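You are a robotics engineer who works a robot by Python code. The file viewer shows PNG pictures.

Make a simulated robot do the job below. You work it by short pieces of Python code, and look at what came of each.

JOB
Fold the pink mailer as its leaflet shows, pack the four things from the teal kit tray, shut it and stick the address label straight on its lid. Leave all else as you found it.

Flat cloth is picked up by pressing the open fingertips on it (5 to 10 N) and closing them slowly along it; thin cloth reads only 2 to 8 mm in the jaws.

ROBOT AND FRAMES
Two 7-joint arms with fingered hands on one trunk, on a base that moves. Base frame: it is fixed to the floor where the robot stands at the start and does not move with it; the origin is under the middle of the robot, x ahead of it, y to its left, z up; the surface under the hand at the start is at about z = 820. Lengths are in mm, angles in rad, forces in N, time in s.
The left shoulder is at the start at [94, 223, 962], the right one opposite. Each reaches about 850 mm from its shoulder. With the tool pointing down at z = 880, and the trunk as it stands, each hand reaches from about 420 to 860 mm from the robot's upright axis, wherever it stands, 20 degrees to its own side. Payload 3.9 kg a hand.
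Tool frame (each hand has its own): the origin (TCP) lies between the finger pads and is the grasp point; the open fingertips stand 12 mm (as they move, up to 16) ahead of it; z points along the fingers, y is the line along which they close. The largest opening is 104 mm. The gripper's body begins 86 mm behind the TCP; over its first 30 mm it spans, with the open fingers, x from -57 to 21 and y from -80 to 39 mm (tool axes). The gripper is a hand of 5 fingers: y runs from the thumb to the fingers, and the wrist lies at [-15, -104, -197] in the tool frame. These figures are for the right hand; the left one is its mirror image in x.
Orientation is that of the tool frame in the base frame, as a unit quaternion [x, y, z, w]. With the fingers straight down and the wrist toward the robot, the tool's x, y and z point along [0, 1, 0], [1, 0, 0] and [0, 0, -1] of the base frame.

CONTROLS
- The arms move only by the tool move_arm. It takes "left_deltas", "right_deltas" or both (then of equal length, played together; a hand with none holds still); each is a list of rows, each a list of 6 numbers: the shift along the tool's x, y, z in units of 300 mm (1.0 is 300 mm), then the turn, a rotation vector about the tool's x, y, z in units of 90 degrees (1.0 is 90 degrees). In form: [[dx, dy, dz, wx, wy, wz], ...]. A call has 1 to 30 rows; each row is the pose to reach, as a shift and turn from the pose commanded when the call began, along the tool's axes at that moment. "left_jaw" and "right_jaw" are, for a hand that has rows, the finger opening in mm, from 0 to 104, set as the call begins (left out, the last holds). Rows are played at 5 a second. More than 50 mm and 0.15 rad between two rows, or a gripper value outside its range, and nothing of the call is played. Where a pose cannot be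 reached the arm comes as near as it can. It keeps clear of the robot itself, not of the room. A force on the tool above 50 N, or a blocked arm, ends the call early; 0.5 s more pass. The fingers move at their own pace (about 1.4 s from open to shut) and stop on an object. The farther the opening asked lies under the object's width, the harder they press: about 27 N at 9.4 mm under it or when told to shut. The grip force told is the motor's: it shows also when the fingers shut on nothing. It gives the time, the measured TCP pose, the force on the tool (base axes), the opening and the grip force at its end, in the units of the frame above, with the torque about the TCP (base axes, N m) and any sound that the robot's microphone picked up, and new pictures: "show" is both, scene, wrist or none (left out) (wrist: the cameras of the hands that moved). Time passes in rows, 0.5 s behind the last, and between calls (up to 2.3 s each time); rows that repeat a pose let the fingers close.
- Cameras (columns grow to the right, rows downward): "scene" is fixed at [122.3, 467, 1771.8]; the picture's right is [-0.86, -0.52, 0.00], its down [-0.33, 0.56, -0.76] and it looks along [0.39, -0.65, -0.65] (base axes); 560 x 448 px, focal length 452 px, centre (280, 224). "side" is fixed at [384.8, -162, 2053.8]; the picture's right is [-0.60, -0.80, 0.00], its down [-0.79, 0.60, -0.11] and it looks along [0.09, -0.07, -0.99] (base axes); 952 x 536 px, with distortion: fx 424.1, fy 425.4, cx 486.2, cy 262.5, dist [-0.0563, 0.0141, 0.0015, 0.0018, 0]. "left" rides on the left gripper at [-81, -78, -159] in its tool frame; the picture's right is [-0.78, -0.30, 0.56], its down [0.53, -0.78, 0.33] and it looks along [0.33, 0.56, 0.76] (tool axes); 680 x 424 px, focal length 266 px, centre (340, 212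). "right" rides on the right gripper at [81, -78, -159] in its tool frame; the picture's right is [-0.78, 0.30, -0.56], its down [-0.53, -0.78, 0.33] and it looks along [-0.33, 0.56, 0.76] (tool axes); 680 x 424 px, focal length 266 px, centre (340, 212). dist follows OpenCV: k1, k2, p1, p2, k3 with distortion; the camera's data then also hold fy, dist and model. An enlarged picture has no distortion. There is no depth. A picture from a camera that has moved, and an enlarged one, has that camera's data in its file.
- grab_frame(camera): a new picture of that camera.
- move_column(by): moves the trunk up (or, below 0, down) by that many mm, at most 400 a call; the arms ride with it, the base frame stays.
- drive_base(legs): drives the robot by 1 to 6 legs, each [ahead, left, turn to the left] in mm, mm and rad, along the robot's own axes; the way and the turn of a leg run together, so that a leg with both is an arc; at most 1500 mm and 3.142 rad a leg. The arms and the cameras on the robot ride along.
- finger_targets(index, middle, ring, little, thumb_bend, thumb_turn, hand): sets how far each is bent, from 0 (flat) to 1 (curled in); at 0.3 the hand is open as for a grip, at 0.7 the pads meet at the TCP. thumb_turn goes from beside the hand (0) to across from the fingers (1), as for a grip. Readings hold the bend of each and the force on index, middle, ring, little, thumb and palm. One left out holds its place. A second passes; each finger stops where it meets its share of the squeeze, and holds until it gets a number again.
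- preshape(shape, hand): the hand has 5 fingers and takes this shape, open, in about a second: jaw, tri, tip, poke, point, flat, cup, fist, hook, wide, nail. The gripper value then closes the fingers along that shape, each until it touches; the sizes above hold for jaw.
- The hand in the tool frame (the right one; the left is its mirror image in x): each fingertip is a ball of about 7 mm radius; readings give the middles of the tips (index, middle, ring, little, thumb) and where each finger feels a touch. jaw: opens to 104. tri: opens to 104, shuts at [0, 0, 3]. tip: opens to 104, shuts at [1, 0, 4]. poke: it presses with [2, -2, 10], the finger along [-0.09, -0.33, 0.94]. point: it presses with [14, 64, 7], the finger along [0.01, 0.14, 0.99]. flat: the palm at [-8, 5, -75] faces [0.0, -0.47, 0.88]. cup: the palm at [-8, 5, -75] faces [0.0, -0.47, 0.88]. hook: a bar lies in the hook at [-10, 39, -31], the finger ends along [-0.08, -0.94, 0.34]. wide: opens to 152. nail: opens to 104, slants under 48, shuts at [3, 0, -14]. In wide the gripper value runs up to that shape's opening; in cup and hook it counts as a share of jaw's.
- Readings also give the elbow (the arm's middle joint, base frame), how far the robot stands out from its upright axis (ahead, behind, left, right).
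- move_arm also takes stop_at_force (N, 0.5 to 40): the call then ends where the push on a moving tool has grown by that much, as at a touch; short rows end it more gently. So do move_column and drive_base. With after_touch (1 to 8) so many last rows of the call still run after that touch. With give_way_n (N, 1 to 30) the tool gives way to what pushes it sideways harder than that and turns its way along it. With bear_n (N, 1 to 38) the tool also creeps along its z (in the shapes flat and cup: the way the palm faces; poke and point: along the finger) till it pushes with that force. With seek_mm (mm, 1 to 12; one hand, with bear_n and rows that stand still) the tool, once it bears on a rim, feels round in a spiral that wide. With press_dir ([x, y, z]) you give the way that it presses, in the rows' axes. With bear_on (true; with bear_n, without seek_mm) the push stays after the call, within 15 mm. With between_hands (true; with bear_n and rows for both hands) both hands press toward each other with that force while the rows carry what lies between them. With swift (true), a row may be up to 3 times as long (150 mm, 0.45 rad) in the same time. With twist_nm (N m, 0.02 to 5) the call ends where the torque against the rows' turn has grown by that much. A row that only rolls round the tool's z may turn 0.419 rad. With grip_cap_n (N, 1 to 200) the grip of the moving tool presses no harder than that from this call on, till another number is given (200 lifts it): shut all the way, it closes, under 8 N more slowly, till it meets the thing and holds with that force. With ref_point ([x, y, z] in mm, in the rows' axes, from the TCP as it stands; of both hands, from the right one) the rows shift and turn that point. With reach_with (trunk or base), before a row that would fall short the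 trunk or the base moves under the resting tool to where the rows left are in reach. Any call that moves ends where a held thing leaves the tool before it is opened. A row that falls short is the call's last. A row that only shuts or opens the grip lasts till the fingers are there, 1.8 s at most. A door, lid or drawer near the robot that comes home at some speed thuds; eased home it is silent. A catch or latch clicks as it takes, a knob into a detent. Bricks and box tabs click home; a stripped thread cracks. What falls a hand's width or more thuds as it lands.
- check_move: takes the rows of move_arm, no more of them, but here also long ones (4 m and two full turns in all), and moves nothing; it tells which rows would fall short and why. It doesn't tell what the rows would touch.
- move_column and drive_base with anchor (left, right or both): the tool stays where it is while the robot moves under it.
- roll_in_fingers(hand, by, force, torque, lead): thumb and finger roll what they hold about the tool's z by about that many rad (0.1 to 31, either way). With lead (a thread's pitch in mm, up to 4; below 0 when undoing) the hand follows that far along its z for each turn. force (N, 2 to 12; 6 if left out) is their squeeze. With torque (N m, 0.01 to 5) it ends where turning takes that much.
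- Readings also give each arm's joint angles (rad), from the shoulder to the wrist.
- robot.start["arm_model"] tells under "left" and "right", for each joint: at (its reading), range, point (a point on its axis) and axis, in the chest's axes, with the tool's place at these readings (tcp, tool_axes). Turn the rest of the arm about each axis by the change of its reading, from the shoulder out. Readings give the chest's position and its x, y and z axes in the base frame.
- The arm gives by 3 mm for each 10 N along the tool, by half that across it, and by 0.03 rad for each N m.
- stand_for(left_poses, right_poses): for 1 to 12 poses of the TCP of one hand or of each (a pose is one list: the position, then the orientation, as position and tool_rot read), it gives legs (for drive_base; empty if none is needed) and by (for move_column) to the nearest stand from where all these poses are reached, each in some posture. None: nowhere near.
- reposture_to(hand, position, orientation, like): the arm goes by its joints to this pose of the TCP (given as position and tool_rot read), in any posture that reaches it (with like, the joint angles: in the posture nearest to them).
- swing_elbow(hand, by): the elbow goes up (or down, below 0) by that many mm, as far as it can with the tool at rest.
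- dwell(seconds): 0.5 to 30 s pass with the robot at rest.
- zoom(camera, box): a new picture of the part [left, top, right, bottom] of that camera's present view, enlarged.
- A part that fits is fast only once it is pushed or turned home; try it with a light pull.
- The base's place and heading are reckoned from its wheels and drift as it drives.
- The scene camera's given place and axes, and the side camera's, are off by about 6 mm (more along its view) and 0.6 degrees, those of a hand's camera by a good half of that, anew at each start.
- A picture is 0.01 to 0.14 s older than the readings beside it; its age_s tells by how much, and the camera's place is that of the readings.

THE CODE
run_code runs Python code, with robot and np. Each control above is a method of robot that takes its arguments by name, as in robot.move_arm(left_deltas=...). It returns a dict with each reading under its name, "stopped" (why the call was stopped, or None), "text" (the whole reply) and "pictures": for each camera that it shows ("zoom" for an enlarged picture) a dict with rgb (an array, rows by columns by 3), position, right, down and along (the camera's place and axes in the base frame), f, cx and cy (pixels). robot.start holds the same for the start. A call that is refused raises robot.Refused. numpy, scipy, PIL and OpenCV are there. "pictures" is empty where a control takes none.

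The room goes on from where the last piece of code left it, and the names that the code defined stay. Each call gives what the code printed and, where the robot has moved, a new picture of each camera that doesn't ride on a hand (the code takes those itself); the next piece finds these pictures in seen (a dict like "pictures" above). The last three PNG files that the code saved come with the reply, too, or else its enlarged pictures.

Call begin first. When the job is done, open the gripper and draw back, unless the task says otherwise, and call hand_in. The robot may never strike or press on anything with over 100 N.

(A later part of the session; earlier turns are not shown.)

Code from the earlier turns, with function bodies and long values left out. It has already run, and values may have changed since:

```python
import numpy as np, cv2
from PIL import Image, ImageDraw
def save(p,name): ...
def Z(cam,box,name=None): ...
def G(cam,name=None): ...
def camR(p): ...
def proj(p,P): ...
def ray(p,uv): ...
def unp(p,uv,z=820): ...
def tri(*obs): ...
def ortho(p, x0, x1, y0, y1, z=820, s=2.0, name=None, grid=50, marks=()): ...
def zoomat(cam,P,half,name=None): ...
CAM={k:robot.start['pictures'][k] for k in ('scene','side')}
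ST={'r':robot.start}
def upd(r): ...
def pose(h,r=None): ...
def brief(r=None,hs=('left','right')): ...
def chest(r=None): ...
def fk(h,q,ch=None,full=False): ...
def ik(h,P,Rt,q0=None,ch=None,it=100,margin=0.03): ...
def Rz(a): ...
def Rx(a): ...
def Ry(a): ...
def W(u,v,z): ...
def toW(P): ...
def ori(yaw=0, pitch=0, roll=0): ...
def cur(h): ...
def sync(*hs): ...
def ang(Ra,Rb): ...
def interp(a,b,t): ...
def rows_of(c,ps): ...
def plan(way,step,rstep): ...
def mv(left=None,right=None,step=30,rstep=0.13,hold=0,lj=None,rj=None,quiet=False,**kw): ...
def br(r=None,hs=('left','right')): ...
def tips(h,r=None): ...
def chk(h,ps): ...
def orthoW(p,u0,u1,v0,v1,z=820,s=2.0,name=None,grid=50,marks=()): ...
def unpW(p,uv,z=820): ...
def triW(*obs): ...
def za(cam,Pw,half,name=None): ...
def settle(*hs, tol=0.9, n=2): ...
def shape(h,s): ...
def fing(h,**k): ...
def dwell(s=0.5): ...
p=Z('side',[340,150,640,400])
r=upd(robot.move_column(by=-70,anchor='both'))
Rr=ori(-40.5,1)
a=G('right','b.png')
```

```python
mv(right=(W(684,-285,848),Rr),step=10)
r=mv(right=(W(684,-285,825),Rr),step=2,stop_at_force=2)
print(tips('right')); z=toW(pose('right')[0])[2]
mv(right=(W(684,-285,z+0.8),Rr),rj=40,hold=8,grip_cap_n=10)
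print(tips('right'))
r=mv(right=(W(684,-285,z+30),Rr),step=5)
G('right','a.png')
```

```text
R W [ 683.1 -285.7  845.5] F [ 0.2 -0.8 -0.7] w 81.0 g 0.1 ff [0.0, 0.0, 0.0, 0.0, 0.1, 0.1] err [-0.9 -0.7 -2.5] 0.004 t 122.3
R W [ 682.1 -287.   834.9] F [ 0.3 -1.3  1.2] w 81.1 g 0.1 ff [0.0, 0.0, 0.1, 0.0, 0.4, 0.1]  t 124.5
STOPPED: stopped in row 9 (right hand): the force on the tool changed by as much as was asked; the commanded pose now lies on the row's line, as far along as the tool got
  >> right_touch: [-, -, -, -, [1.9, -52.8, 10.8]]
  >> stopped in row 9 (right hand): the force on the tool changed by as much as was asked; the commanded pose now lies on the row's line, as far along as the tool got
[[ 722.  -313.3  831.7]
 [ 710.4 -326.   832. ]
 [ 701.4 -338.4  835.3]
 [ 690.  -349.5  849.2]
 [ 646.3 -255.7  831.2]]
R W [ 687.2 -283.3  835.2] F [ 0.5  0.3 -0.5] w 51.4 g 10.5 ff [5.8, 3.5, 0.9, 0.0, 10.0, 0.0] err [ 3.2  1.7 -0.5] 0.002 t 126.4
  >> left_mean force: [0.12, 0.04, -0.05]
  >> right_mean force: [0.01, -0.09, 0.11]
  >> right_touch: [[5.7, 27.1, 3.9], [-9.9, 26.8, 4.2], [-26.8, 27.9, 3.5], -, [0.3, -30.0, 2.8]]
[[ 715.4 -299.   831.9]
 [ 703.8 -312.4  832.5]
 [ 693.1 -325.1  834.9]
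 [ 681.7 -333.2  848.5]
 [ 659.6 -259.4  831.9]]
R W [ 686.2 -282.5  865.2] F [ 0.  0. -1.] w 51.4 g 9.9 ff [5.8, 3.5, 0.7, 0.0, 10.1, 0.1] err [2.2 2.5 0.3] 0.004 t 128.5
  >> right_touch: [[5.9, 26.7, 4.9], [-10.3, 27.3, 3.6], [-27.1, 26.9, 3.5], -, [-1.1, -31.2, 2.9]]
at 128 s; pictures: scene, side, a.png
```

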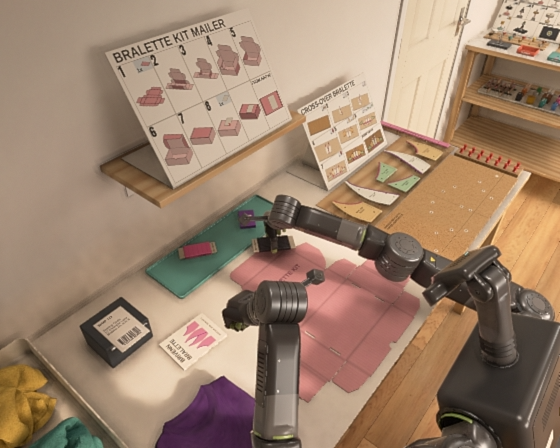

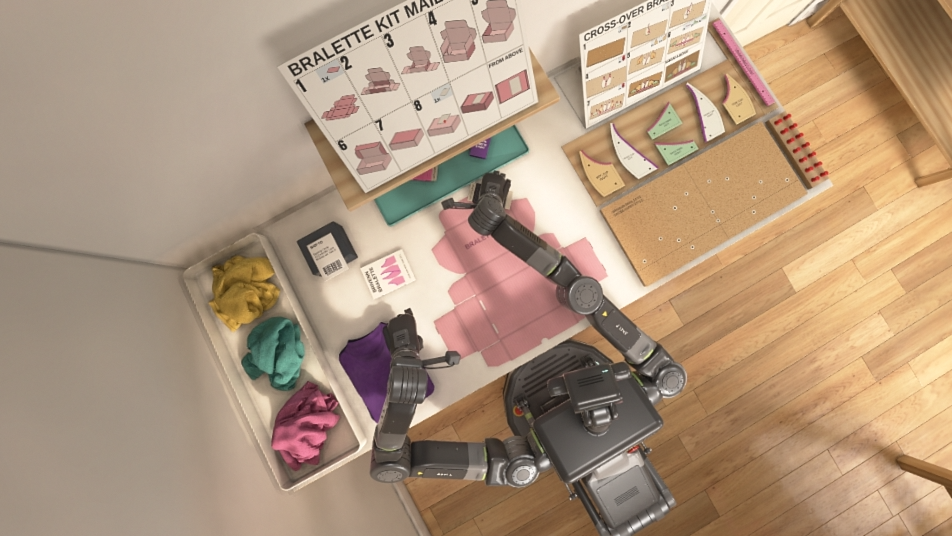

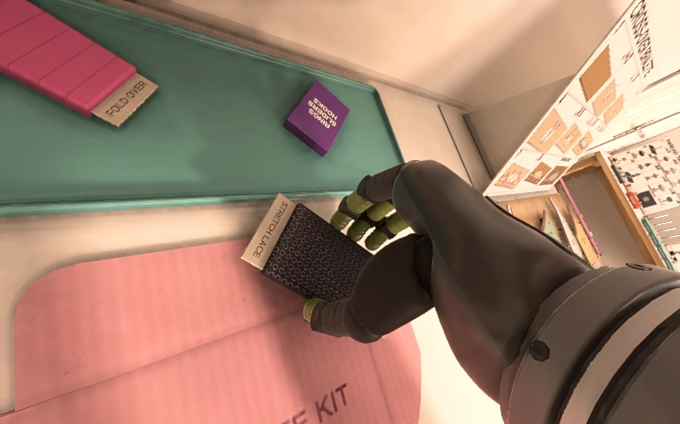

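```python
R2=ori(-15,1)
mv(right=[(W(682,-465,865),R2),(W(682,-465,845),R2)],step=20)
r=mv(right=(W(682,-465,825),R2),step=2,stop_at_force=2)
z=toW(pose('right')[0])[2]
mv(right=(W(682,-465,z+0.5),R2),rj=78,hold=5,grip_cap_n=200)
mv(right=(W(682,-465,900),R2),step=15)
mv(right=(W(500,-470,980),ori(10)))
r=upd(robot.move_column(by=120,anchor='both')); sync(); br(); print(toW(r['chest position']))
p=Z('side',[340,150,640,400])
orthoW(p,200,800,-550,200,s=1.5,name='a.png');
```

```text
R W [ 682.  -464.7  843.7] F [ 1.   0.6 -0.4] w 51.3 g 10.3 ff [5.1, 3.5, 1.2, 0.0, 9.7, 0.1] err [ 0.   0.3 -1.3] 0.005 t 131.9
  >> right_touch: [[5.8, 27.8, 4.2], [-11.3, 26.7, 4.3], [-28.2, 26.7, 3.4], -, [-0.6, -30.3, 3.1]]
R W [ 683.5 -464.3  833.2] F [-0.9 -0.   1. ] w 51.4 g 10.1 ff [5.2, 3.1, 1.4, 0.0, 9.9, 0.0]  t 134.1
STOPPED: stopped in row 8 (right hand): the force on the tool changed by as much as was asked; the commanded pose now lies on the row's line, as far along as the tool got
  >> right_touch: [[6.8, 27.6, 3.4], [-11.0, 27.3, 3.4], [-28.3, 26.8, 3.5], -, [0.2, -30.6, 2.7]]
  >> stopped in row 8 (right hand): the force on the tool changed by as much as was asked; the commanded pose now lies on the row's line, as far along as the tool got
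R W [ 682.7 -463.4  832. ] F [-0.6 -0.3  0.1] w 80.5 g 0.0 ff [0.0, 0.1, 0.1, 0.0, 0.0, 0.1] err [ 0.7  1.6 -1.7] 0.005 t 135.5
  >> left_mean force: [0.01, -0.06, -0.14]
  >> right_mean force: [-0.05, 0.08, 0.62]
R W [ 679.8 -462.   898.1] F [ 0.  -0.1 -0.7] w 80.4 g 0.1 ff [0.1, 0.0, 0.1, 0.0, 0.0, 0.0] err [-2.2  3.  -1.9] 0.005 t 137.0
R W [ 500.1 -469.3  980.4] F [-0.3  0.6 -0.4] w 80.4 g 0.1 ff [0.0, 0.0, 0.0, 0.0, 0.0, 0.0] err [0.1 0.7 0.4] 0.007 t 138.9
L W [452.   61.8 996.3] F [0.4 0.5 0.5] w 57.8 g 0.1 ff [0.0, 0.0, 0.0, 0.1, 0.1, 0.1]  t 141.5
R W [ 500.2 -470.1  979.3] F [ 0.1  0.3 -0.5] w 80.4 g 0.1 ff [0.0, 0.0, 0.0, 0.0, 0.0, 0.0]  t 141.5
[ -78.8 -214.2 1055.2]
at 141 s; pictures: scene, side, a.png
```

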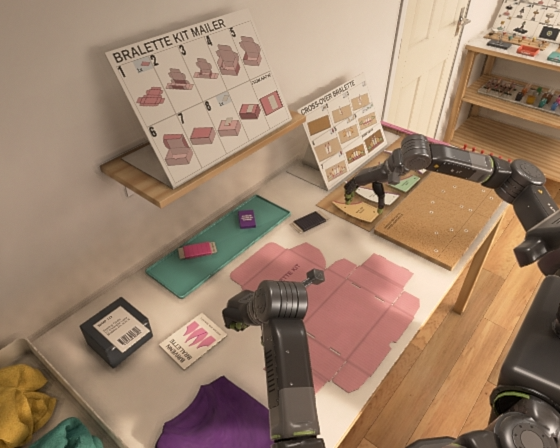

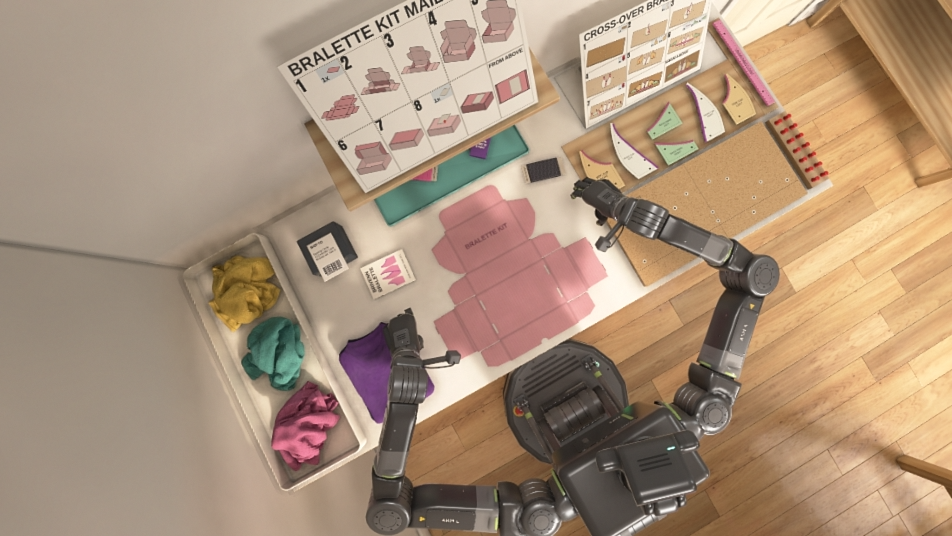

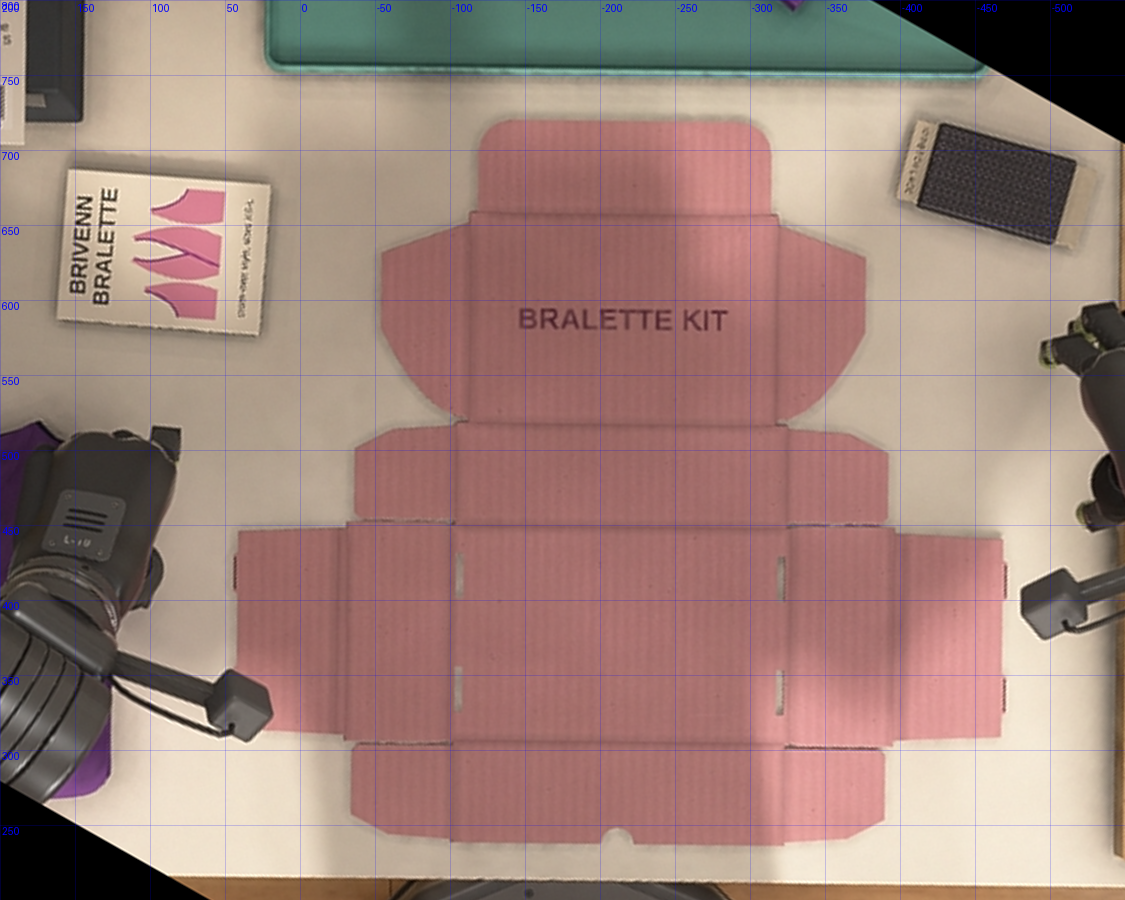

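```python
np.set_printoptions(precision=2)
def chsh(du=0,dv=0):
    c,Rc=chest(); return (c+W(du,dv,0),Rc)
for du in (0,-60,-120):
    print('du',du)
    for h,P,R in [('right',(262,-295,825),ori(20,8)),('right',(380,-295,870),ori(20,8)),('left',(420,-125,832),ori(-40,0)),('left',(330,-125,832),ori(-40,0)),('right',(380,-450,825),ori(-90,-8)),('right',(380,-300,900),ori(-90,-8)),('right',(380,-450,825),ori(60,8)),('right',(600,-330,825),ori(0,-8))]:
        q,e,ea=ik(h,W(*P),R,ch=chsh(du)); print(h,P,q,round(e,1),round(ea,2))
np.set_printoptions(precision=1)
chk('right',[(W(350,-350,950),ori(20,8)),(W(262,-295,880),ori(20,8)),(W(262,-295,825),ori(20,8))])
```

```text
du 0
right (262, -295, 825) [ 1.4   0.72 -1.39  2.48 -2.45  1.58 -1.84] 20.5 0.09
right (380, -295, 870) [ 1.71  0.78 -1.53  2.23 -2.3   1.26 -1.93] 0.1 0.0
left (420, -125, 832) [ 1.6   0.76 -1.46  1.92 -1.97  1.04 -2.62] 0.2 0.0
left (330, -125, 832) [ 1.59  0.87 -1.48  2.25 -2.09  1.13 -2.37] 0.0 0.0
right (380, -450, 825) [ 1.77  0.72 -1.66  1.85 -1.79  1.96 -0.48] 0.1 0.0
right (380, -300, 900) [ 2.01  0.29 -1.73  1.63 -1.45  1.97 -0.29] 0.0 0.0
right (380, -450, 825) [ 2.39  1.1  -2.54  2.13 -1.8   0.33 -2.97] 20.5 0.21
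right (600, -330, 825) [ 1.7   0.32 -1.54  0.99 -1.95  1.18 -2.4 ] 0.0 0.0
du -60
right (262, -295, 825) [ 1.6   0.8  -1.6   2.41 -2.5   1.35 -1.77] 0.0 0.0
right (380, -295, 870) [ 1.71  0.72 -1.53  2.01 -2.25  1.16 -2.07] 0.0 0.0
left (420, -125, 832) [ 1.61  0.66 -1.45  1.66 -1.88  1.01 -2.8 ] 0.2 0.0
left (330, -125, 832) [ 1.6   0.8  -1.47  2.03 -2.01  1.07 -2.53] 0.0 0.0
right (380, -450, 825) [ 1.7   0.62 -1.55  1.59 -1.91  1.97 -0.67] 0.0 0.0
right (380, -300, 900) [ 1.99  0.21 -1.75  1.36 -1.54  1.96 -0.5 ] 0.1 0.0
right (380, -450, 825) [ 2.33  0.95 -2.54  1.96 -1.75  0.22 -2.97] 21.8 0.26
right (600, -330, 825) [ 1.71 -0.08 -1.45  0.13 -1.81  1.06 -2.9 ] 0.6 0.0
du -120
right (262, -295, 825) [ 1.61  0.77 -1.58  2.21 -2.44  1.22 -1.9 ] 0.2 0.0
right (380, -295, 870) [ 1.7   0.64 -1.52  1.76 -2.19  1.07 -2.22] 0.0 0.0
left (420, -125, 832) [ 1.8   0.53 -1.73  1.36 -1.6   0.82 -2.97] 0.2 0.0
left (330, -125, 832) [ 1.61  0.71 -1.45  1.79 -1.92  1.02 -2.7 ] 0.2 0.0
right (380, -450, 825) [ 1.67  0.49 -1.5   1.27 -2.01  1.94 -0.86] 0.1 0.0
right (380, -300, 900) [ 1.9   0.1  -1.67  1.01 -1.72  1.98 -0.74] 0.1 0.0
right (380, -450, 825) [ 2.12  0.79 -2.54  1.41 -2.83 -0.55 -1.82] 17.8 0.22
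right (600, -330, 825) [ 1.7   0.04 -1.68  0.36 -1.66  0.96 -2.75] 56.0 0.05
right hand would fall short: row 2, 3 (row 2: joint 4 at its end (1 is at the shoulder); short by 50.0 mm and 0.0 rad; the last pose is in reach with the trunk moved by 50.0 mm; with reach_with the robot looks for a place from which the rows are in reach)
right fingertips at the last pose, as now bent (base frame): [[265.0, -310.0, 830.0], [269.0, -326.0, 830.0], [272.0, -343.0, 833.0], [272.0, -357.0, 846.0], [176.0, -335.0, 817.0]]
at 141 s; pictures: scene, side
```

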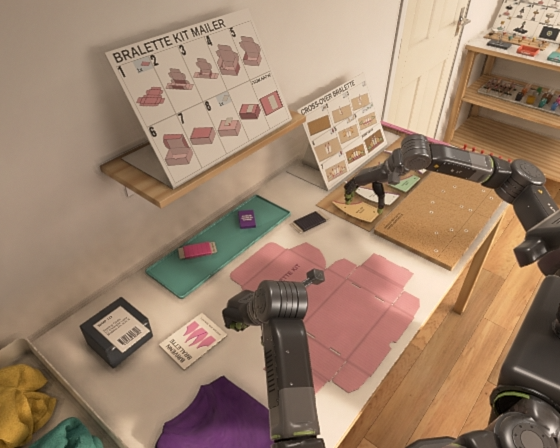

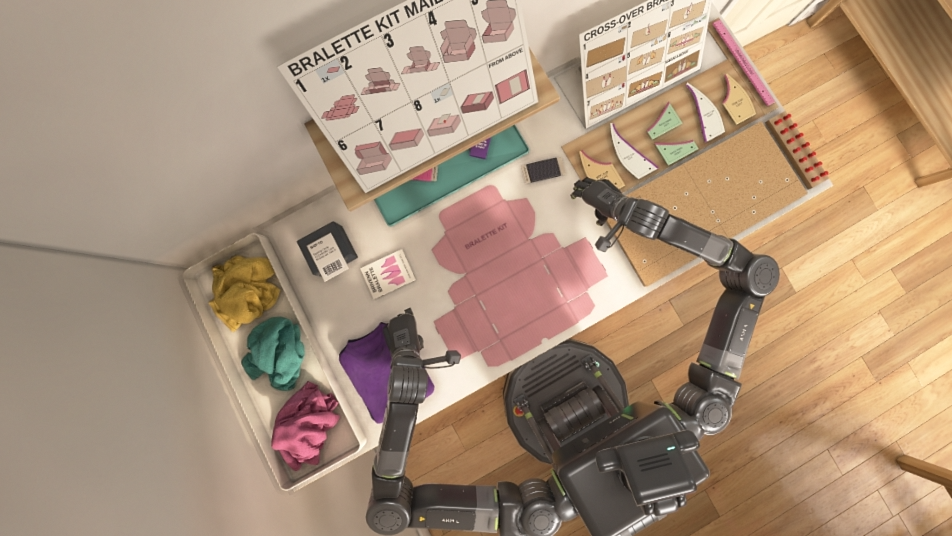

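```python
r=upd(robot.drive_base(legs=[[-70,0,0]])); sync(); br(); print(r['robot x, y, heading'])
shape('left','nail'); shape('left','nail')
Rl=ori(35,0,-40)
r=chk('left',(W(400,60,1080),Rl))
mv(left=(W(400,60,1080),Rl),lj=48,hold=3)
print(ST['r']['left_fingertips'],ST['r']['left_bend'])
pz=za('scene',toW(pose('left')[0]+pose('left')[1]@[0,0,-30]),38,'a.png')
print(pose('left')[1].T@ray(pz,(280,224)))
pw=Z('left',[330,265,445,340],'b.png')
```

```text
L W [385.   61.1 995.9] F [ 0.4  0.1 -0.7] w 57.8 g 0.0 ff [0.0, 0.0, 0.1, 0.0, 0.0, 0.0]  t 143.2
R W [ 433.1 -469.4  979.6] F [ 0.1  0.  -0.7] w 80.4 g 0.1 ff [0.0, 0.1, 0.0, 0.0, 0.1, 0.0]  t 143.2
[-193.0, -188.8, -0.133]
every row is in reach
left fingertips at the last pose, as now bent (base frame): [[455.0, 31.0, 1078.0], [384.0, 38.0, 1110.0], [374.0, 52.0, 1107.0], [366.0, 63.0, 1105.0], [353.0, -21.0, 1079.0]]
L W [ 398.2   61.8 1080.1] F [-0.6  0.6  0.5] w 48.5 g 0.1 ff [0.0, 0.0, 0.1, 0.0, 0.0, 0.0] err [-1.8  1.8  0.1] 0.006 t 147.4
  >> left_mean force: [-0.45, 0.18, -0.17]
  >> right_mean force: [0.2, -0.48, 0.29]
[[-1.3, 30.7, -13.3], [8.4, -3.5, -46.9], [25.5, -7.8, -55.4], [36.5, -7.6, -62.0], [-1.2, -32.0, -14.1]] [0.6, 0.93, 0.95, 0.96, 0.38, 1.0]
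[0. 0. 1.]
at 147 s; pictures: scene, side, a.png, b.png
```

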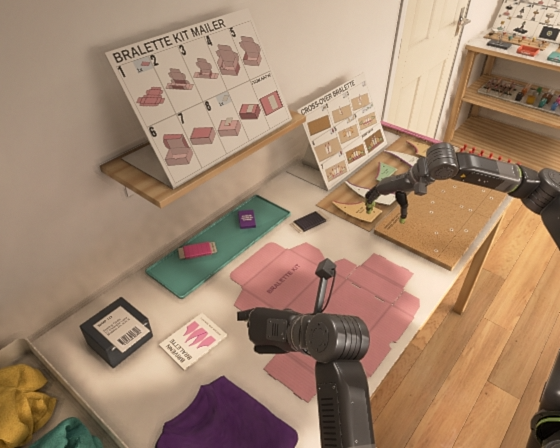

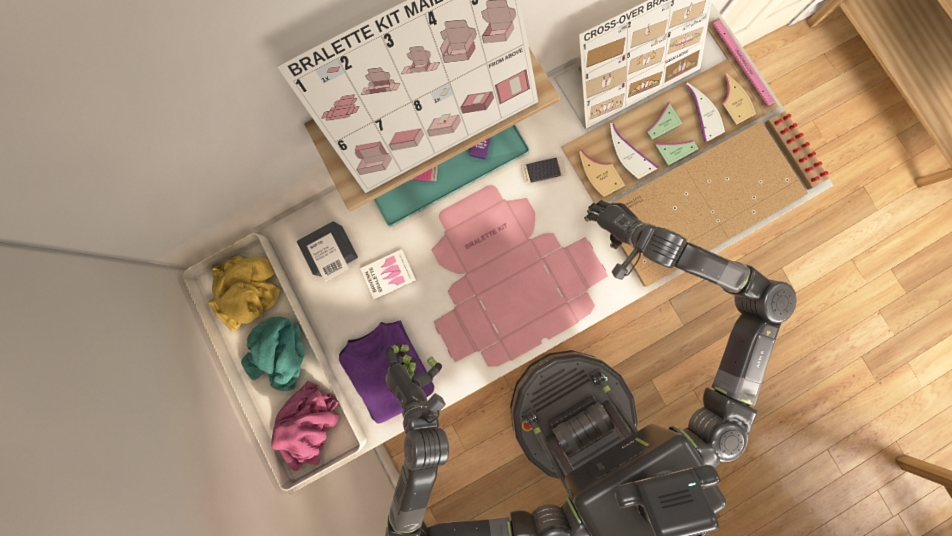

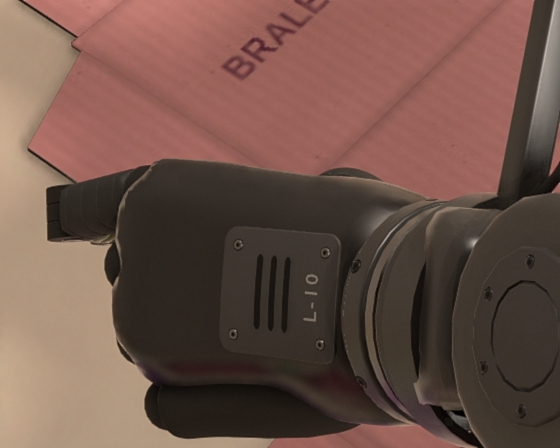

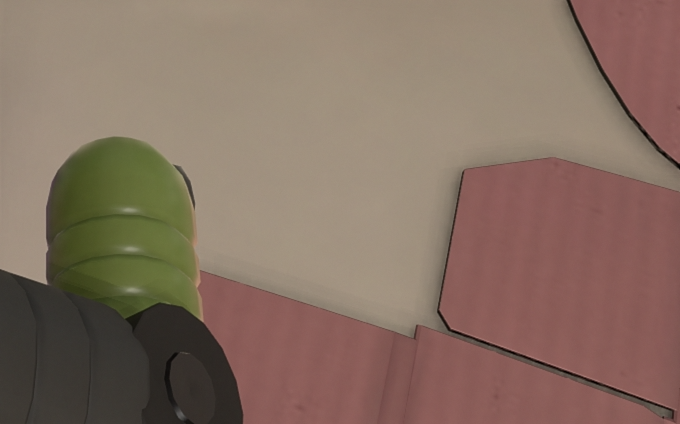

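```python
Rl=ori(10,0,-80)
r=chk('left',(W(400,-40,1150),Rl))
mv(left=(W(400,-40,1150),Rl))
def toolview(h,p,x=0,y0=-110,y1=120,z0=-140,z1=30,s=4):
    P,R=pose(h); Wd=int((y1-y0)*s); H=int((z1-z0)*s)
    yy=y0+(np.arange(Wd)+.5)/s; zz=z0+(np.arange(H)+.5)/s
    Zz,Y=np.meshgrid(zz,yy,indexing='ij'); Q=np.stack([np.full_like(Y,x),Y,Zz],-1)@R.T+P
    uv=proj(p,Q).astype(np.float32)-.5
    I=Image.fromarray(cv2.remap(np.asarray(p['rgb']).astype(np.uint8),uv[...,0],uv[...,1],cv2.INTER_CUBIC)); D=ImageDraw.Draw(I,'RGBA')
    for y in range(int(np.ceil(y0/20)*20),y1,20): D.line([((y-y0)*s,0),((y-y0)*s,H)],fill=(0,0,255,60)); D.text(((y-y0)*s,0),str(y),fill=(0,0,255))
    for z in range(int(np.ceil(z0/20)*20),z1,20): D.line([(0,(z-z0)*s),(Wd,(z-z0)*s)],fill=(0,0,255,60)); D.text((0,(z-z0)*s),str(z),fill=(0,0,255))
    for t in ST['r'][h+'_fingertips']:
        u,v=(t[1]-y0)*s,(t[2]-z0)*s; D.ellipse([u-2,v-2,u+2,v+2],outline=(255,0,0))
    return np.array(I)
def tv(h='left'):
    pz=za('side',toW(pose(h)[0]+pose(h)[1]@[0,0,-45]),62); return toolview(h,pz)
print(pose('left')[1].T@(pose('left')[0]-CAM['side']['position']))
save(tv(),'a.png')
```

```text
every row is in reach
left fingertips at the last pose, as now bent (base frame): [[422.0, -78.0, 1153.0], [385.0, -44.0, 1149.0], [382.0, -34.0, 1135.0], [381.0, -25.0, 1124.0], [359.0, -80.0, 1153.0]]
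L W [ 401.   -41.1 1150.4] F [ 0.5 -0.  -0.4] w 48.5 g 0.0 ff [0.0, 0.0, 0.1, 0.0, 0.0, 0.1] err [ 1.  -1.1  0.4] 0.006 t 149.2
[901.   10.5  94.5]
at 149 s; pictures: scene, side, a.png
```

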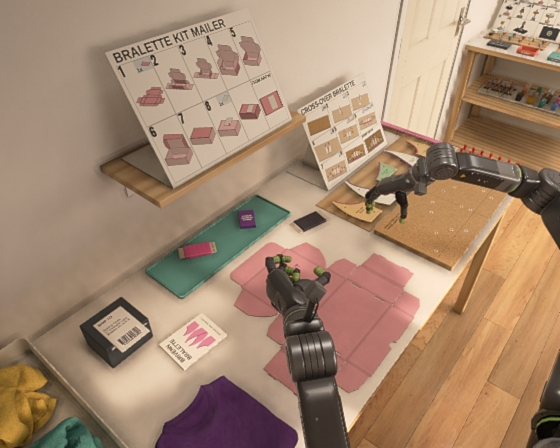

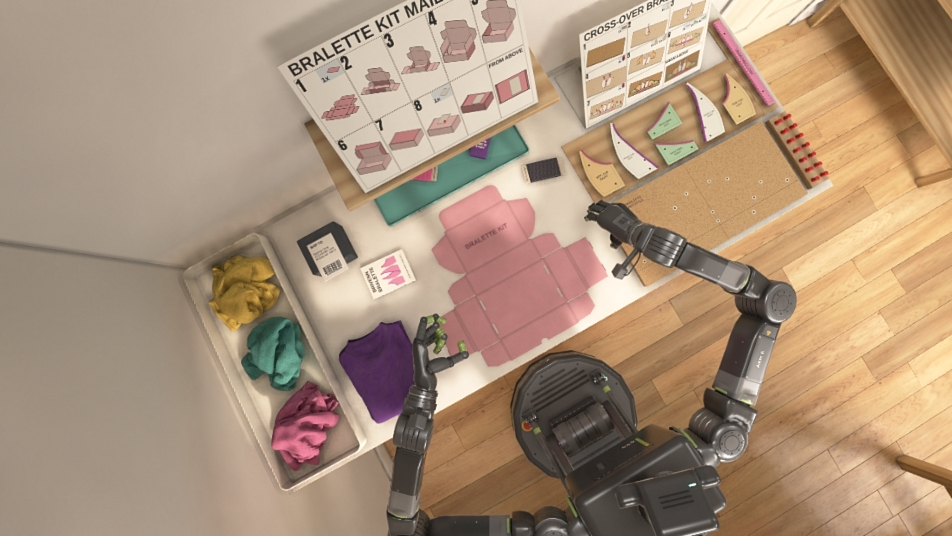

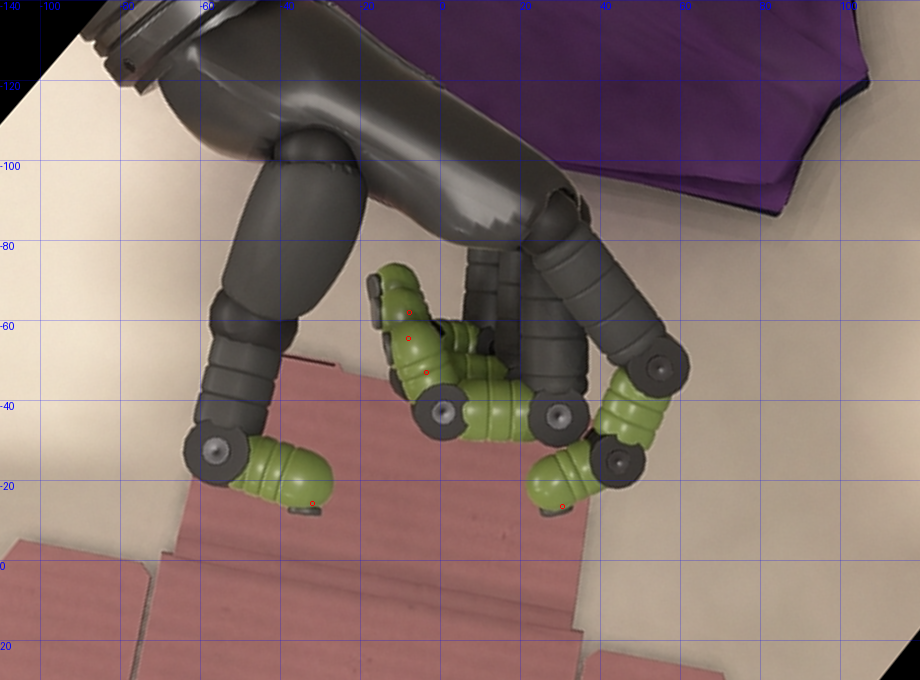

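```python
Rl=ori(-30,55)
r=chk('left',[(W(380,20,1000),ori(-20,40)),(W(340,40,900),Rl)])
mv(left=[(W(380,20,1000),ori(-20,40)),(W(340,40,900),Rl)])
a=G('left','a.png'); print(toW(a['position']))
orthoW(a,220,740,-500,80,z=822.5,s=1.8,name='b.png');
```

```text
every row is in reach
left fingertips at the last pose, as now bent (base frame): [[348.0, -10.0, 933.0], [316.0, 28.0, 924.0], [319.0, 45.0, 926.0], [321.0, 59.0, 929.0], [318.0, 13.0, 882.0]]
L W [337.6  40.7 899.4] F [ 0.4 -0.  -0.6] w 48.5 g 0.0 ff [0.0, 0.1, 0.1, 0.1, 0.1, 0.1] err [-2.4  0.7 -0.6] 0.006 t 153.6
[145.7  58.1 926.3]
at 154 s; pictures: scene, side, a.png, b.png
```

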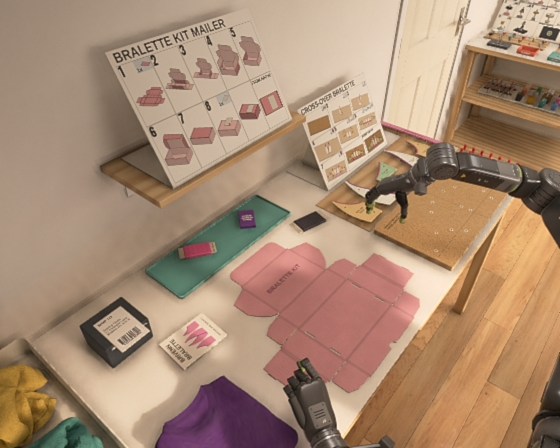

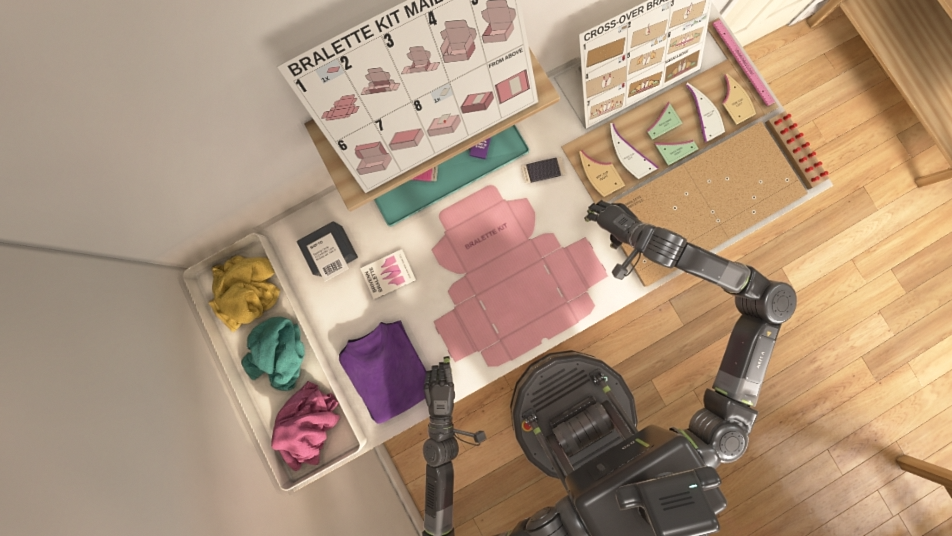

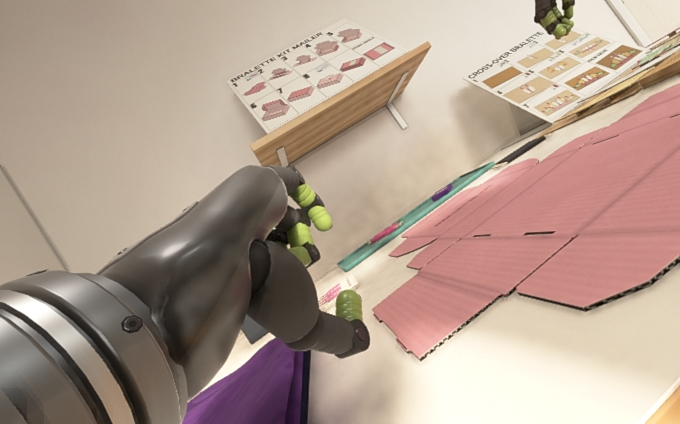

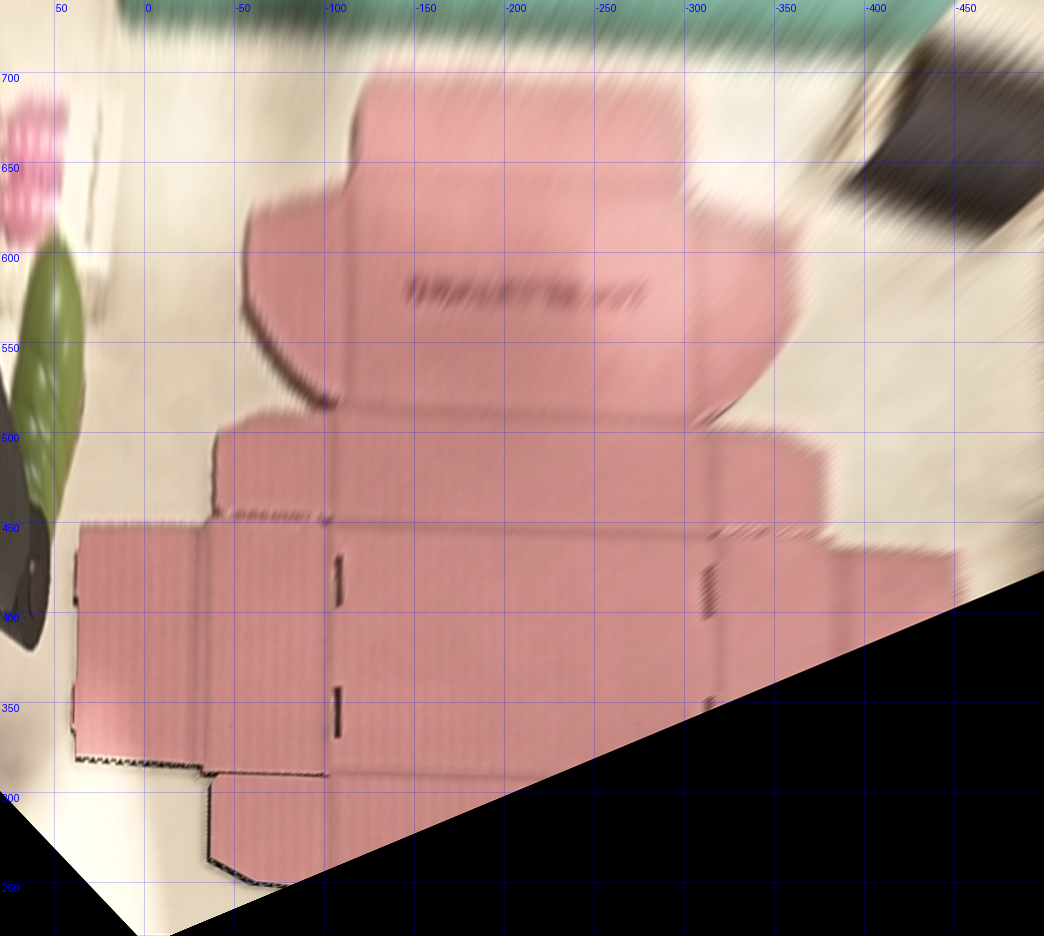

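```python
Z('left',[365,280,525,380],'a.png'); Z('left',[510,230,680,336],'b.png')
mv(left=(W(400,0,960),ori(-30,0)))
shape('left','poke'); shape('right','nail'); shape('right','nail')
Rr=ori(15,8)
mv(right=[(W(350,-350,950),Rr),(W(255,-290,860),Rr)],rj=48)
settle('right')
print(ST['r']['right_fingertips'],tips('right'),ST['r']['left_fingertips'])
a=G('right')
orthoW(a,190,400,-420,-150,z=822.5,s=3.5,grid=20,name='c.png',marks=tips('right'));
```

```text
L W [400.1   0.8 960.1] F [ 0.3 -0.8  0.3] w 48.5 g 0.1 ff [0.0, 0.0, 0.1, 0.0, 0.0, 0.1] err [0.1 0.8 0.1] 0.006 t 155.8
R W [ 258.4 -288.8  862.1] F [ 0.3 -0.1  0.5] w 48.5 g 0.0 ff [0.1, 0.0, 0.0, 0.0, 0.0, 0.0] err [3.4 1.2 2.1] 0.003 t 161.7
R W [ 254.8 -289.   858.9] F [ 0.2  0.3 -0.7] w 48.5 g 0.0 ff [0.0, 0.0, 0.1, 0.1, 0.0, 0.0] err [-0.2  1.  -1.1] 0.004 t 164.1
[[1.0, 31.2, -14.5], [-9.3, -3.8, -46.8], [-24.8, -7.2, -54.0], [-37.3, -8.1, -62.9], [1.6, -32.8, -13.6]] [[ 282.4 -280.5  877.7]
 [ 247.2 -300.5  904.7]
 [ 247.  -316.6  911.4]
 [ 248.1 -329.2  920.2]
 [ 221.2 -296.3  867.7]] [[-2.0, 1.0, 3.4], [9.4, -4.1, -47.3], [25.5, -7.8, -55.1], [37.9, -9.1, -61.8], [-5.9, -3.2, -41.2]]
at 164 s; pictures: scene, side, a.png, b.png, c.png
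```

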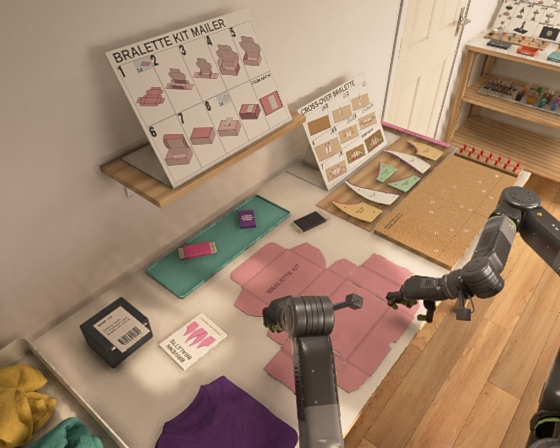

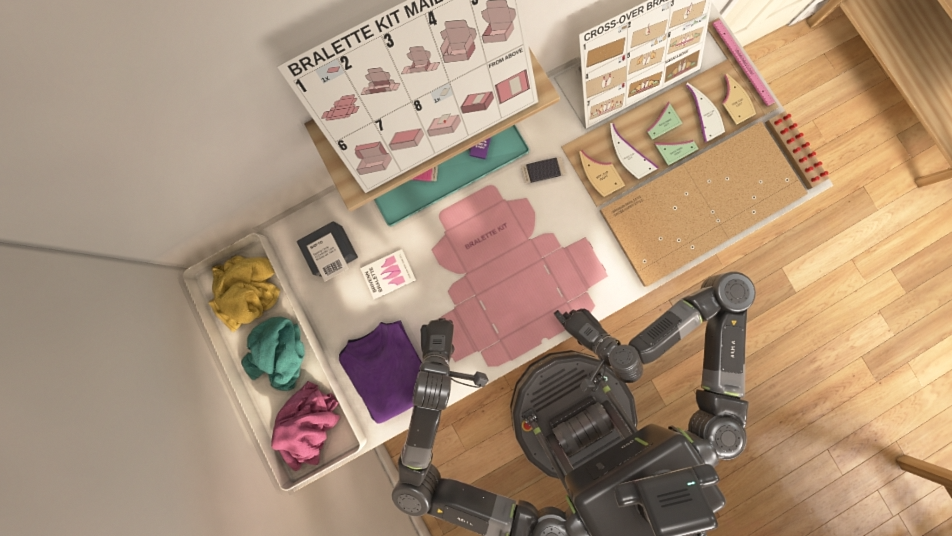

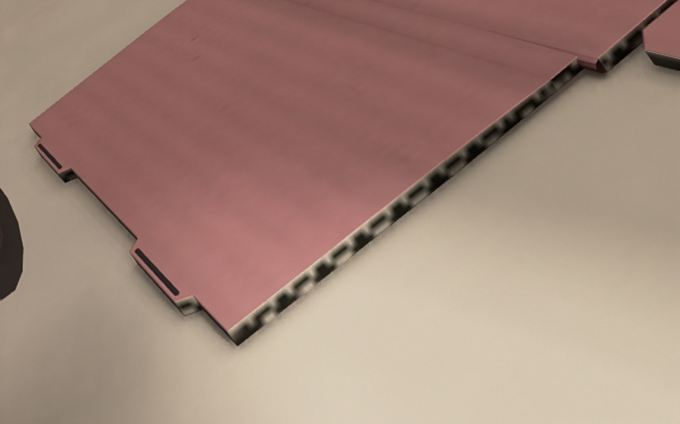

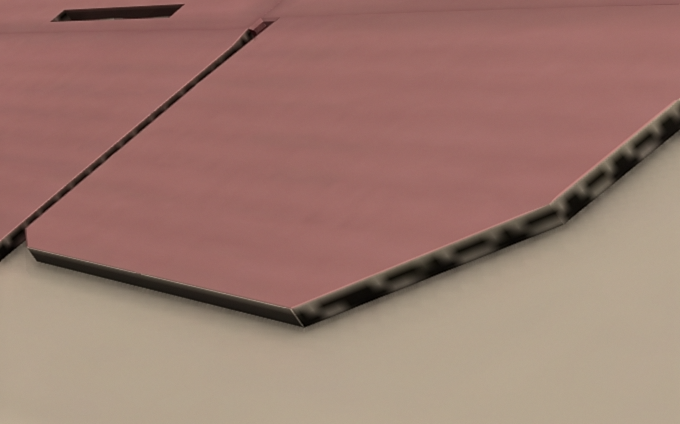

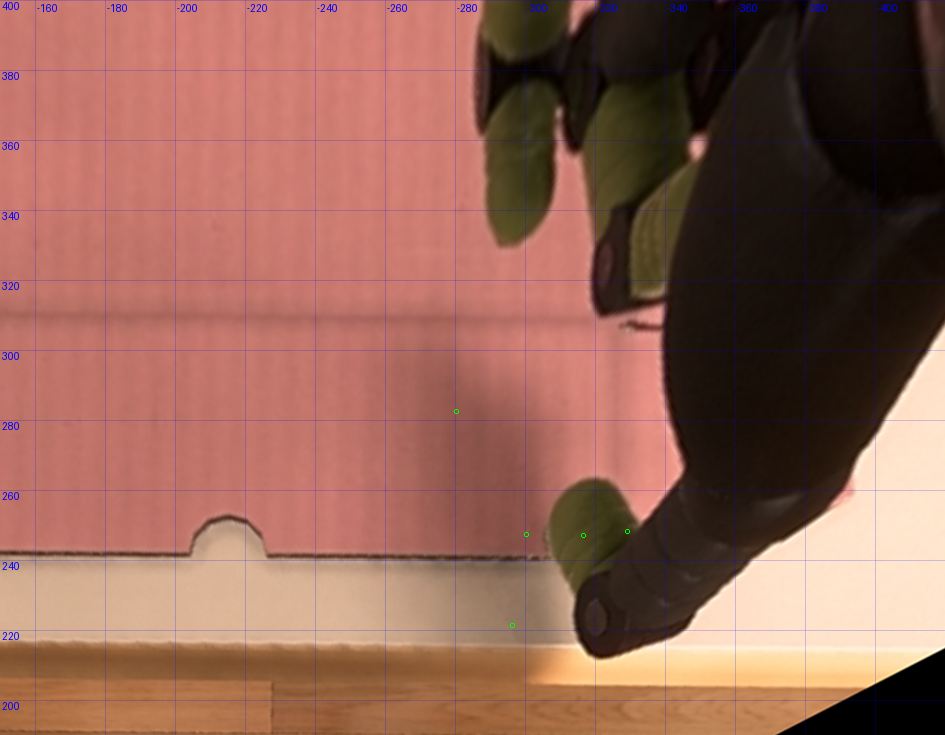

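```python
r=fing('right',index=0,middle=0,ring=0,little=0); r=dwell(1); print(r['right_fingertips'],r['right_bend'])
Rl=ori(-35,0)
mv(left=[(W(425,-130,880),Rl),(W(425,-130,845),Rl)])
r=mv(left=(W(425,-130,820),Rl),step=2,stop_at_force=3)
print(tips('left')[0])
r=mv(left=(None,None),hold=5,bear_n=8,bear_on=True)
print(tips('left')[0])
```

```text
[[11.0, 84.4, -16.4], [-9.7, 50.9, -5.5], [-29.3, 38.5, -12.2], [-41.5, 28.6, -26.5], [1.6, -32.8, -13.6]] [0.13, 0.38, 0.49, 0.59, 0.38, 1.0]
L W [ 424.4 -129.8  843.1] F [-1.3  0.3 -0.3] w 0.0 g 0.0 ff [0.0, 0.0, 0.1, 0.0, 0.0, 0.0] err [-0.6  0.2 -1.9] 0.005 t 168.7
L W [ 424.  -129.9  835. ] F [-0.3  0.5  0.8] w 0.0 g 0.0 ff [1.1, 0.0, 0.0, 0.1, 0.0, 0.0]  t 170.9
STOPPED: stopped in row 8 (left hand): the force on the tool changed by as much as was asked; the commanded pose now lies on the row's line, as far along as the tool got
  >> left_touch: [[-4.7, 3.4, 9.9], -, -, -, -]
  >> stopped in row 8 (left hand): the force on the tool changed by as much as was asked; the commanded pose now lies on the row's line, as far along as the tool got
[ 421.9 -132.5  832.3]
L W [ 425.  -130.7  832.7] F [ 1.6 -1.8  5.7] w 0.0 g 0.1 ff [5.7, 0.0, 0.1, 0.0, 0.1, 0.0]  t 172.6
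  >> left_mean force: [0.51, -1.51, 6.31]
  >> left_still pressing with: 8
  >> left_touch: [[-5.1, 2.9, 9.9], -, -, -, -]
  >> right_mean force: [-0.01, -0.13, -0.05]
[ 423.3 -131.4  829.4]
at 173 s; pictures: scene, side
```

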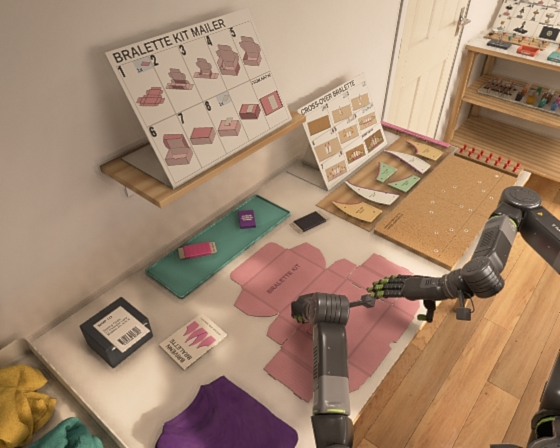

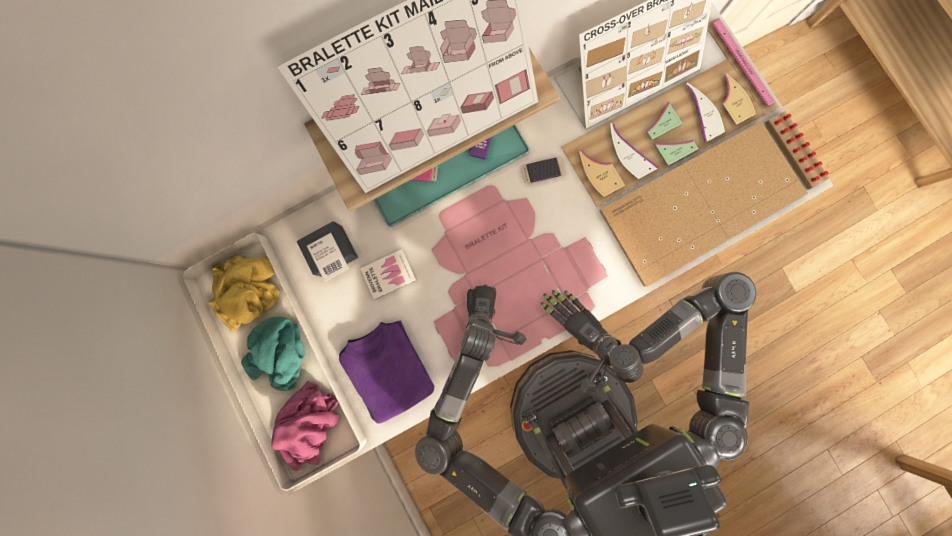

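```python
src=r'''
def at(Pw,R,off): return (W(*Pw)-R@np.array(off,float),R)
def where(h,off): 
    p,R=pose(h); return toW(p+R@np.array(off,float))
def touch(h):
    r=ST['r']; t=r.get(h+'_touch'); p,R=pose(h)
    if not t: return None
    return [None if (x is None or isinstance(x,str)) else toW(p+R@np.array(x,float)) for x in t]
'''
open('h5.py','w').write(src); exec(src)
r=dwell(0.5); print(r['right_fingertips'],r['right_bend'])
TH=np.array([1.6,-32.8,-13.6])
Rr=ori(10,1)
mv(right=at((228,-285,842),Rr,TH),step=10)
settle('right',n=1)
r=mv(right=at((228,-285,820),Rr,TH),step=2,stop_at_force=2)
print(tips('right'),r.get('right_touch'))
br(hs=['left'])
Z('right',[240,270,400,370],'a.png')
```

```text
[[11.6, 96.4, -24.3], [-10.7, 106.2, -18.8], [-32.4, 97.3, -23.5], [-53.7, 75.5, -35.6], [1.6, -32.8, -13.6]] [0.0, 0.0, 0.0, 0.0, 0.38, 1.0]
R W [ 260.3 -280.7  829.8] F [ 0.8  0.5 -0.7] w 113.8 g 0.0 ff [0.0, 0.0, 0.1, 0.0, 0.0, 0.0] err [-0.5  0.1  0.8] 0.003 t 174.4
  >> left_still pressing with: 8
  >> left_touch: [[-5.3, 4.1, 10.4], -, -, -, -]
R W [ 259.9 -281.9  828.2] F [ 0.5 -0.   0.4] w 113.8 g 0.1 ff [0.0, 0.0, 0.0, 0.1, 0.0, 0.0] err [-0.9 -1.  -0.8] 0.006 t 175.8
  >> left_still pressing with: 8
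  >> left_touch: [[-3.9, 5.2, 11.0], -, -, -, -]
R W [ 261.2 -280.1  814.3] F [-0.6  0.4  0.3] w 113.7 g 0.6 ff [0.0, 0.1, 0.0, 0.1, 0.5, 0.0]  t 178.1
STOPPED: stopped in row 9 (right hand): the force on the tool changed by as much as was asked; the commanded pose now lies on the row's line, as far along as the tool got
  >> left_still pressing with: 8
  >> left_touch: [[-5.0, 3.3, 11.4], -, -, -, -]
  >> right_touch: [-, -, -, -, [-1.8, -26.6, -5.7]]
  >> stopped in row 9 (right hand): the force on the tool changed by as much as was asked; the commanded pose now lies on the row's line, as far along as the tool got
[[ 353.8 -251.9  840. ]
 [ 367.4 -272.1  834.6]
 [ 362.4 -295.   839.1]
 [ 344.5 -319.9  850.8]
 [ 228.5 -284.3  827.4]] [None, None, None, None, [-1.8, -26.6, -5.7]]
L W [ 423.8 -130.2  834.7] F [ 0.1 -0.4  9. ] w 0.0 g 0.1 ff [8.9, 0.0, 0.0, 0.1, 0.0, 0.1]  t 178.1
STOPPED: stopped in row 9 (right hand): the force on the tool changed by as much as was asked; the commanded pose now lies on the row's line, as far along as the tool got
  >> left_still pressing with: 8
  >> left_touch: [[-5.0, 3.3, 11.4], -, -, -, -]
  >> right_touch: [-, -, -, -, [-1.8, -26.6, -5.7]]
  >> stopped in row 9 (right hand): the force on the tool changed by as much as was asked; the commanded pose now lies on the row's line, as far along as the tool got
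at 178 s; pictures: scene, side, a.png
```

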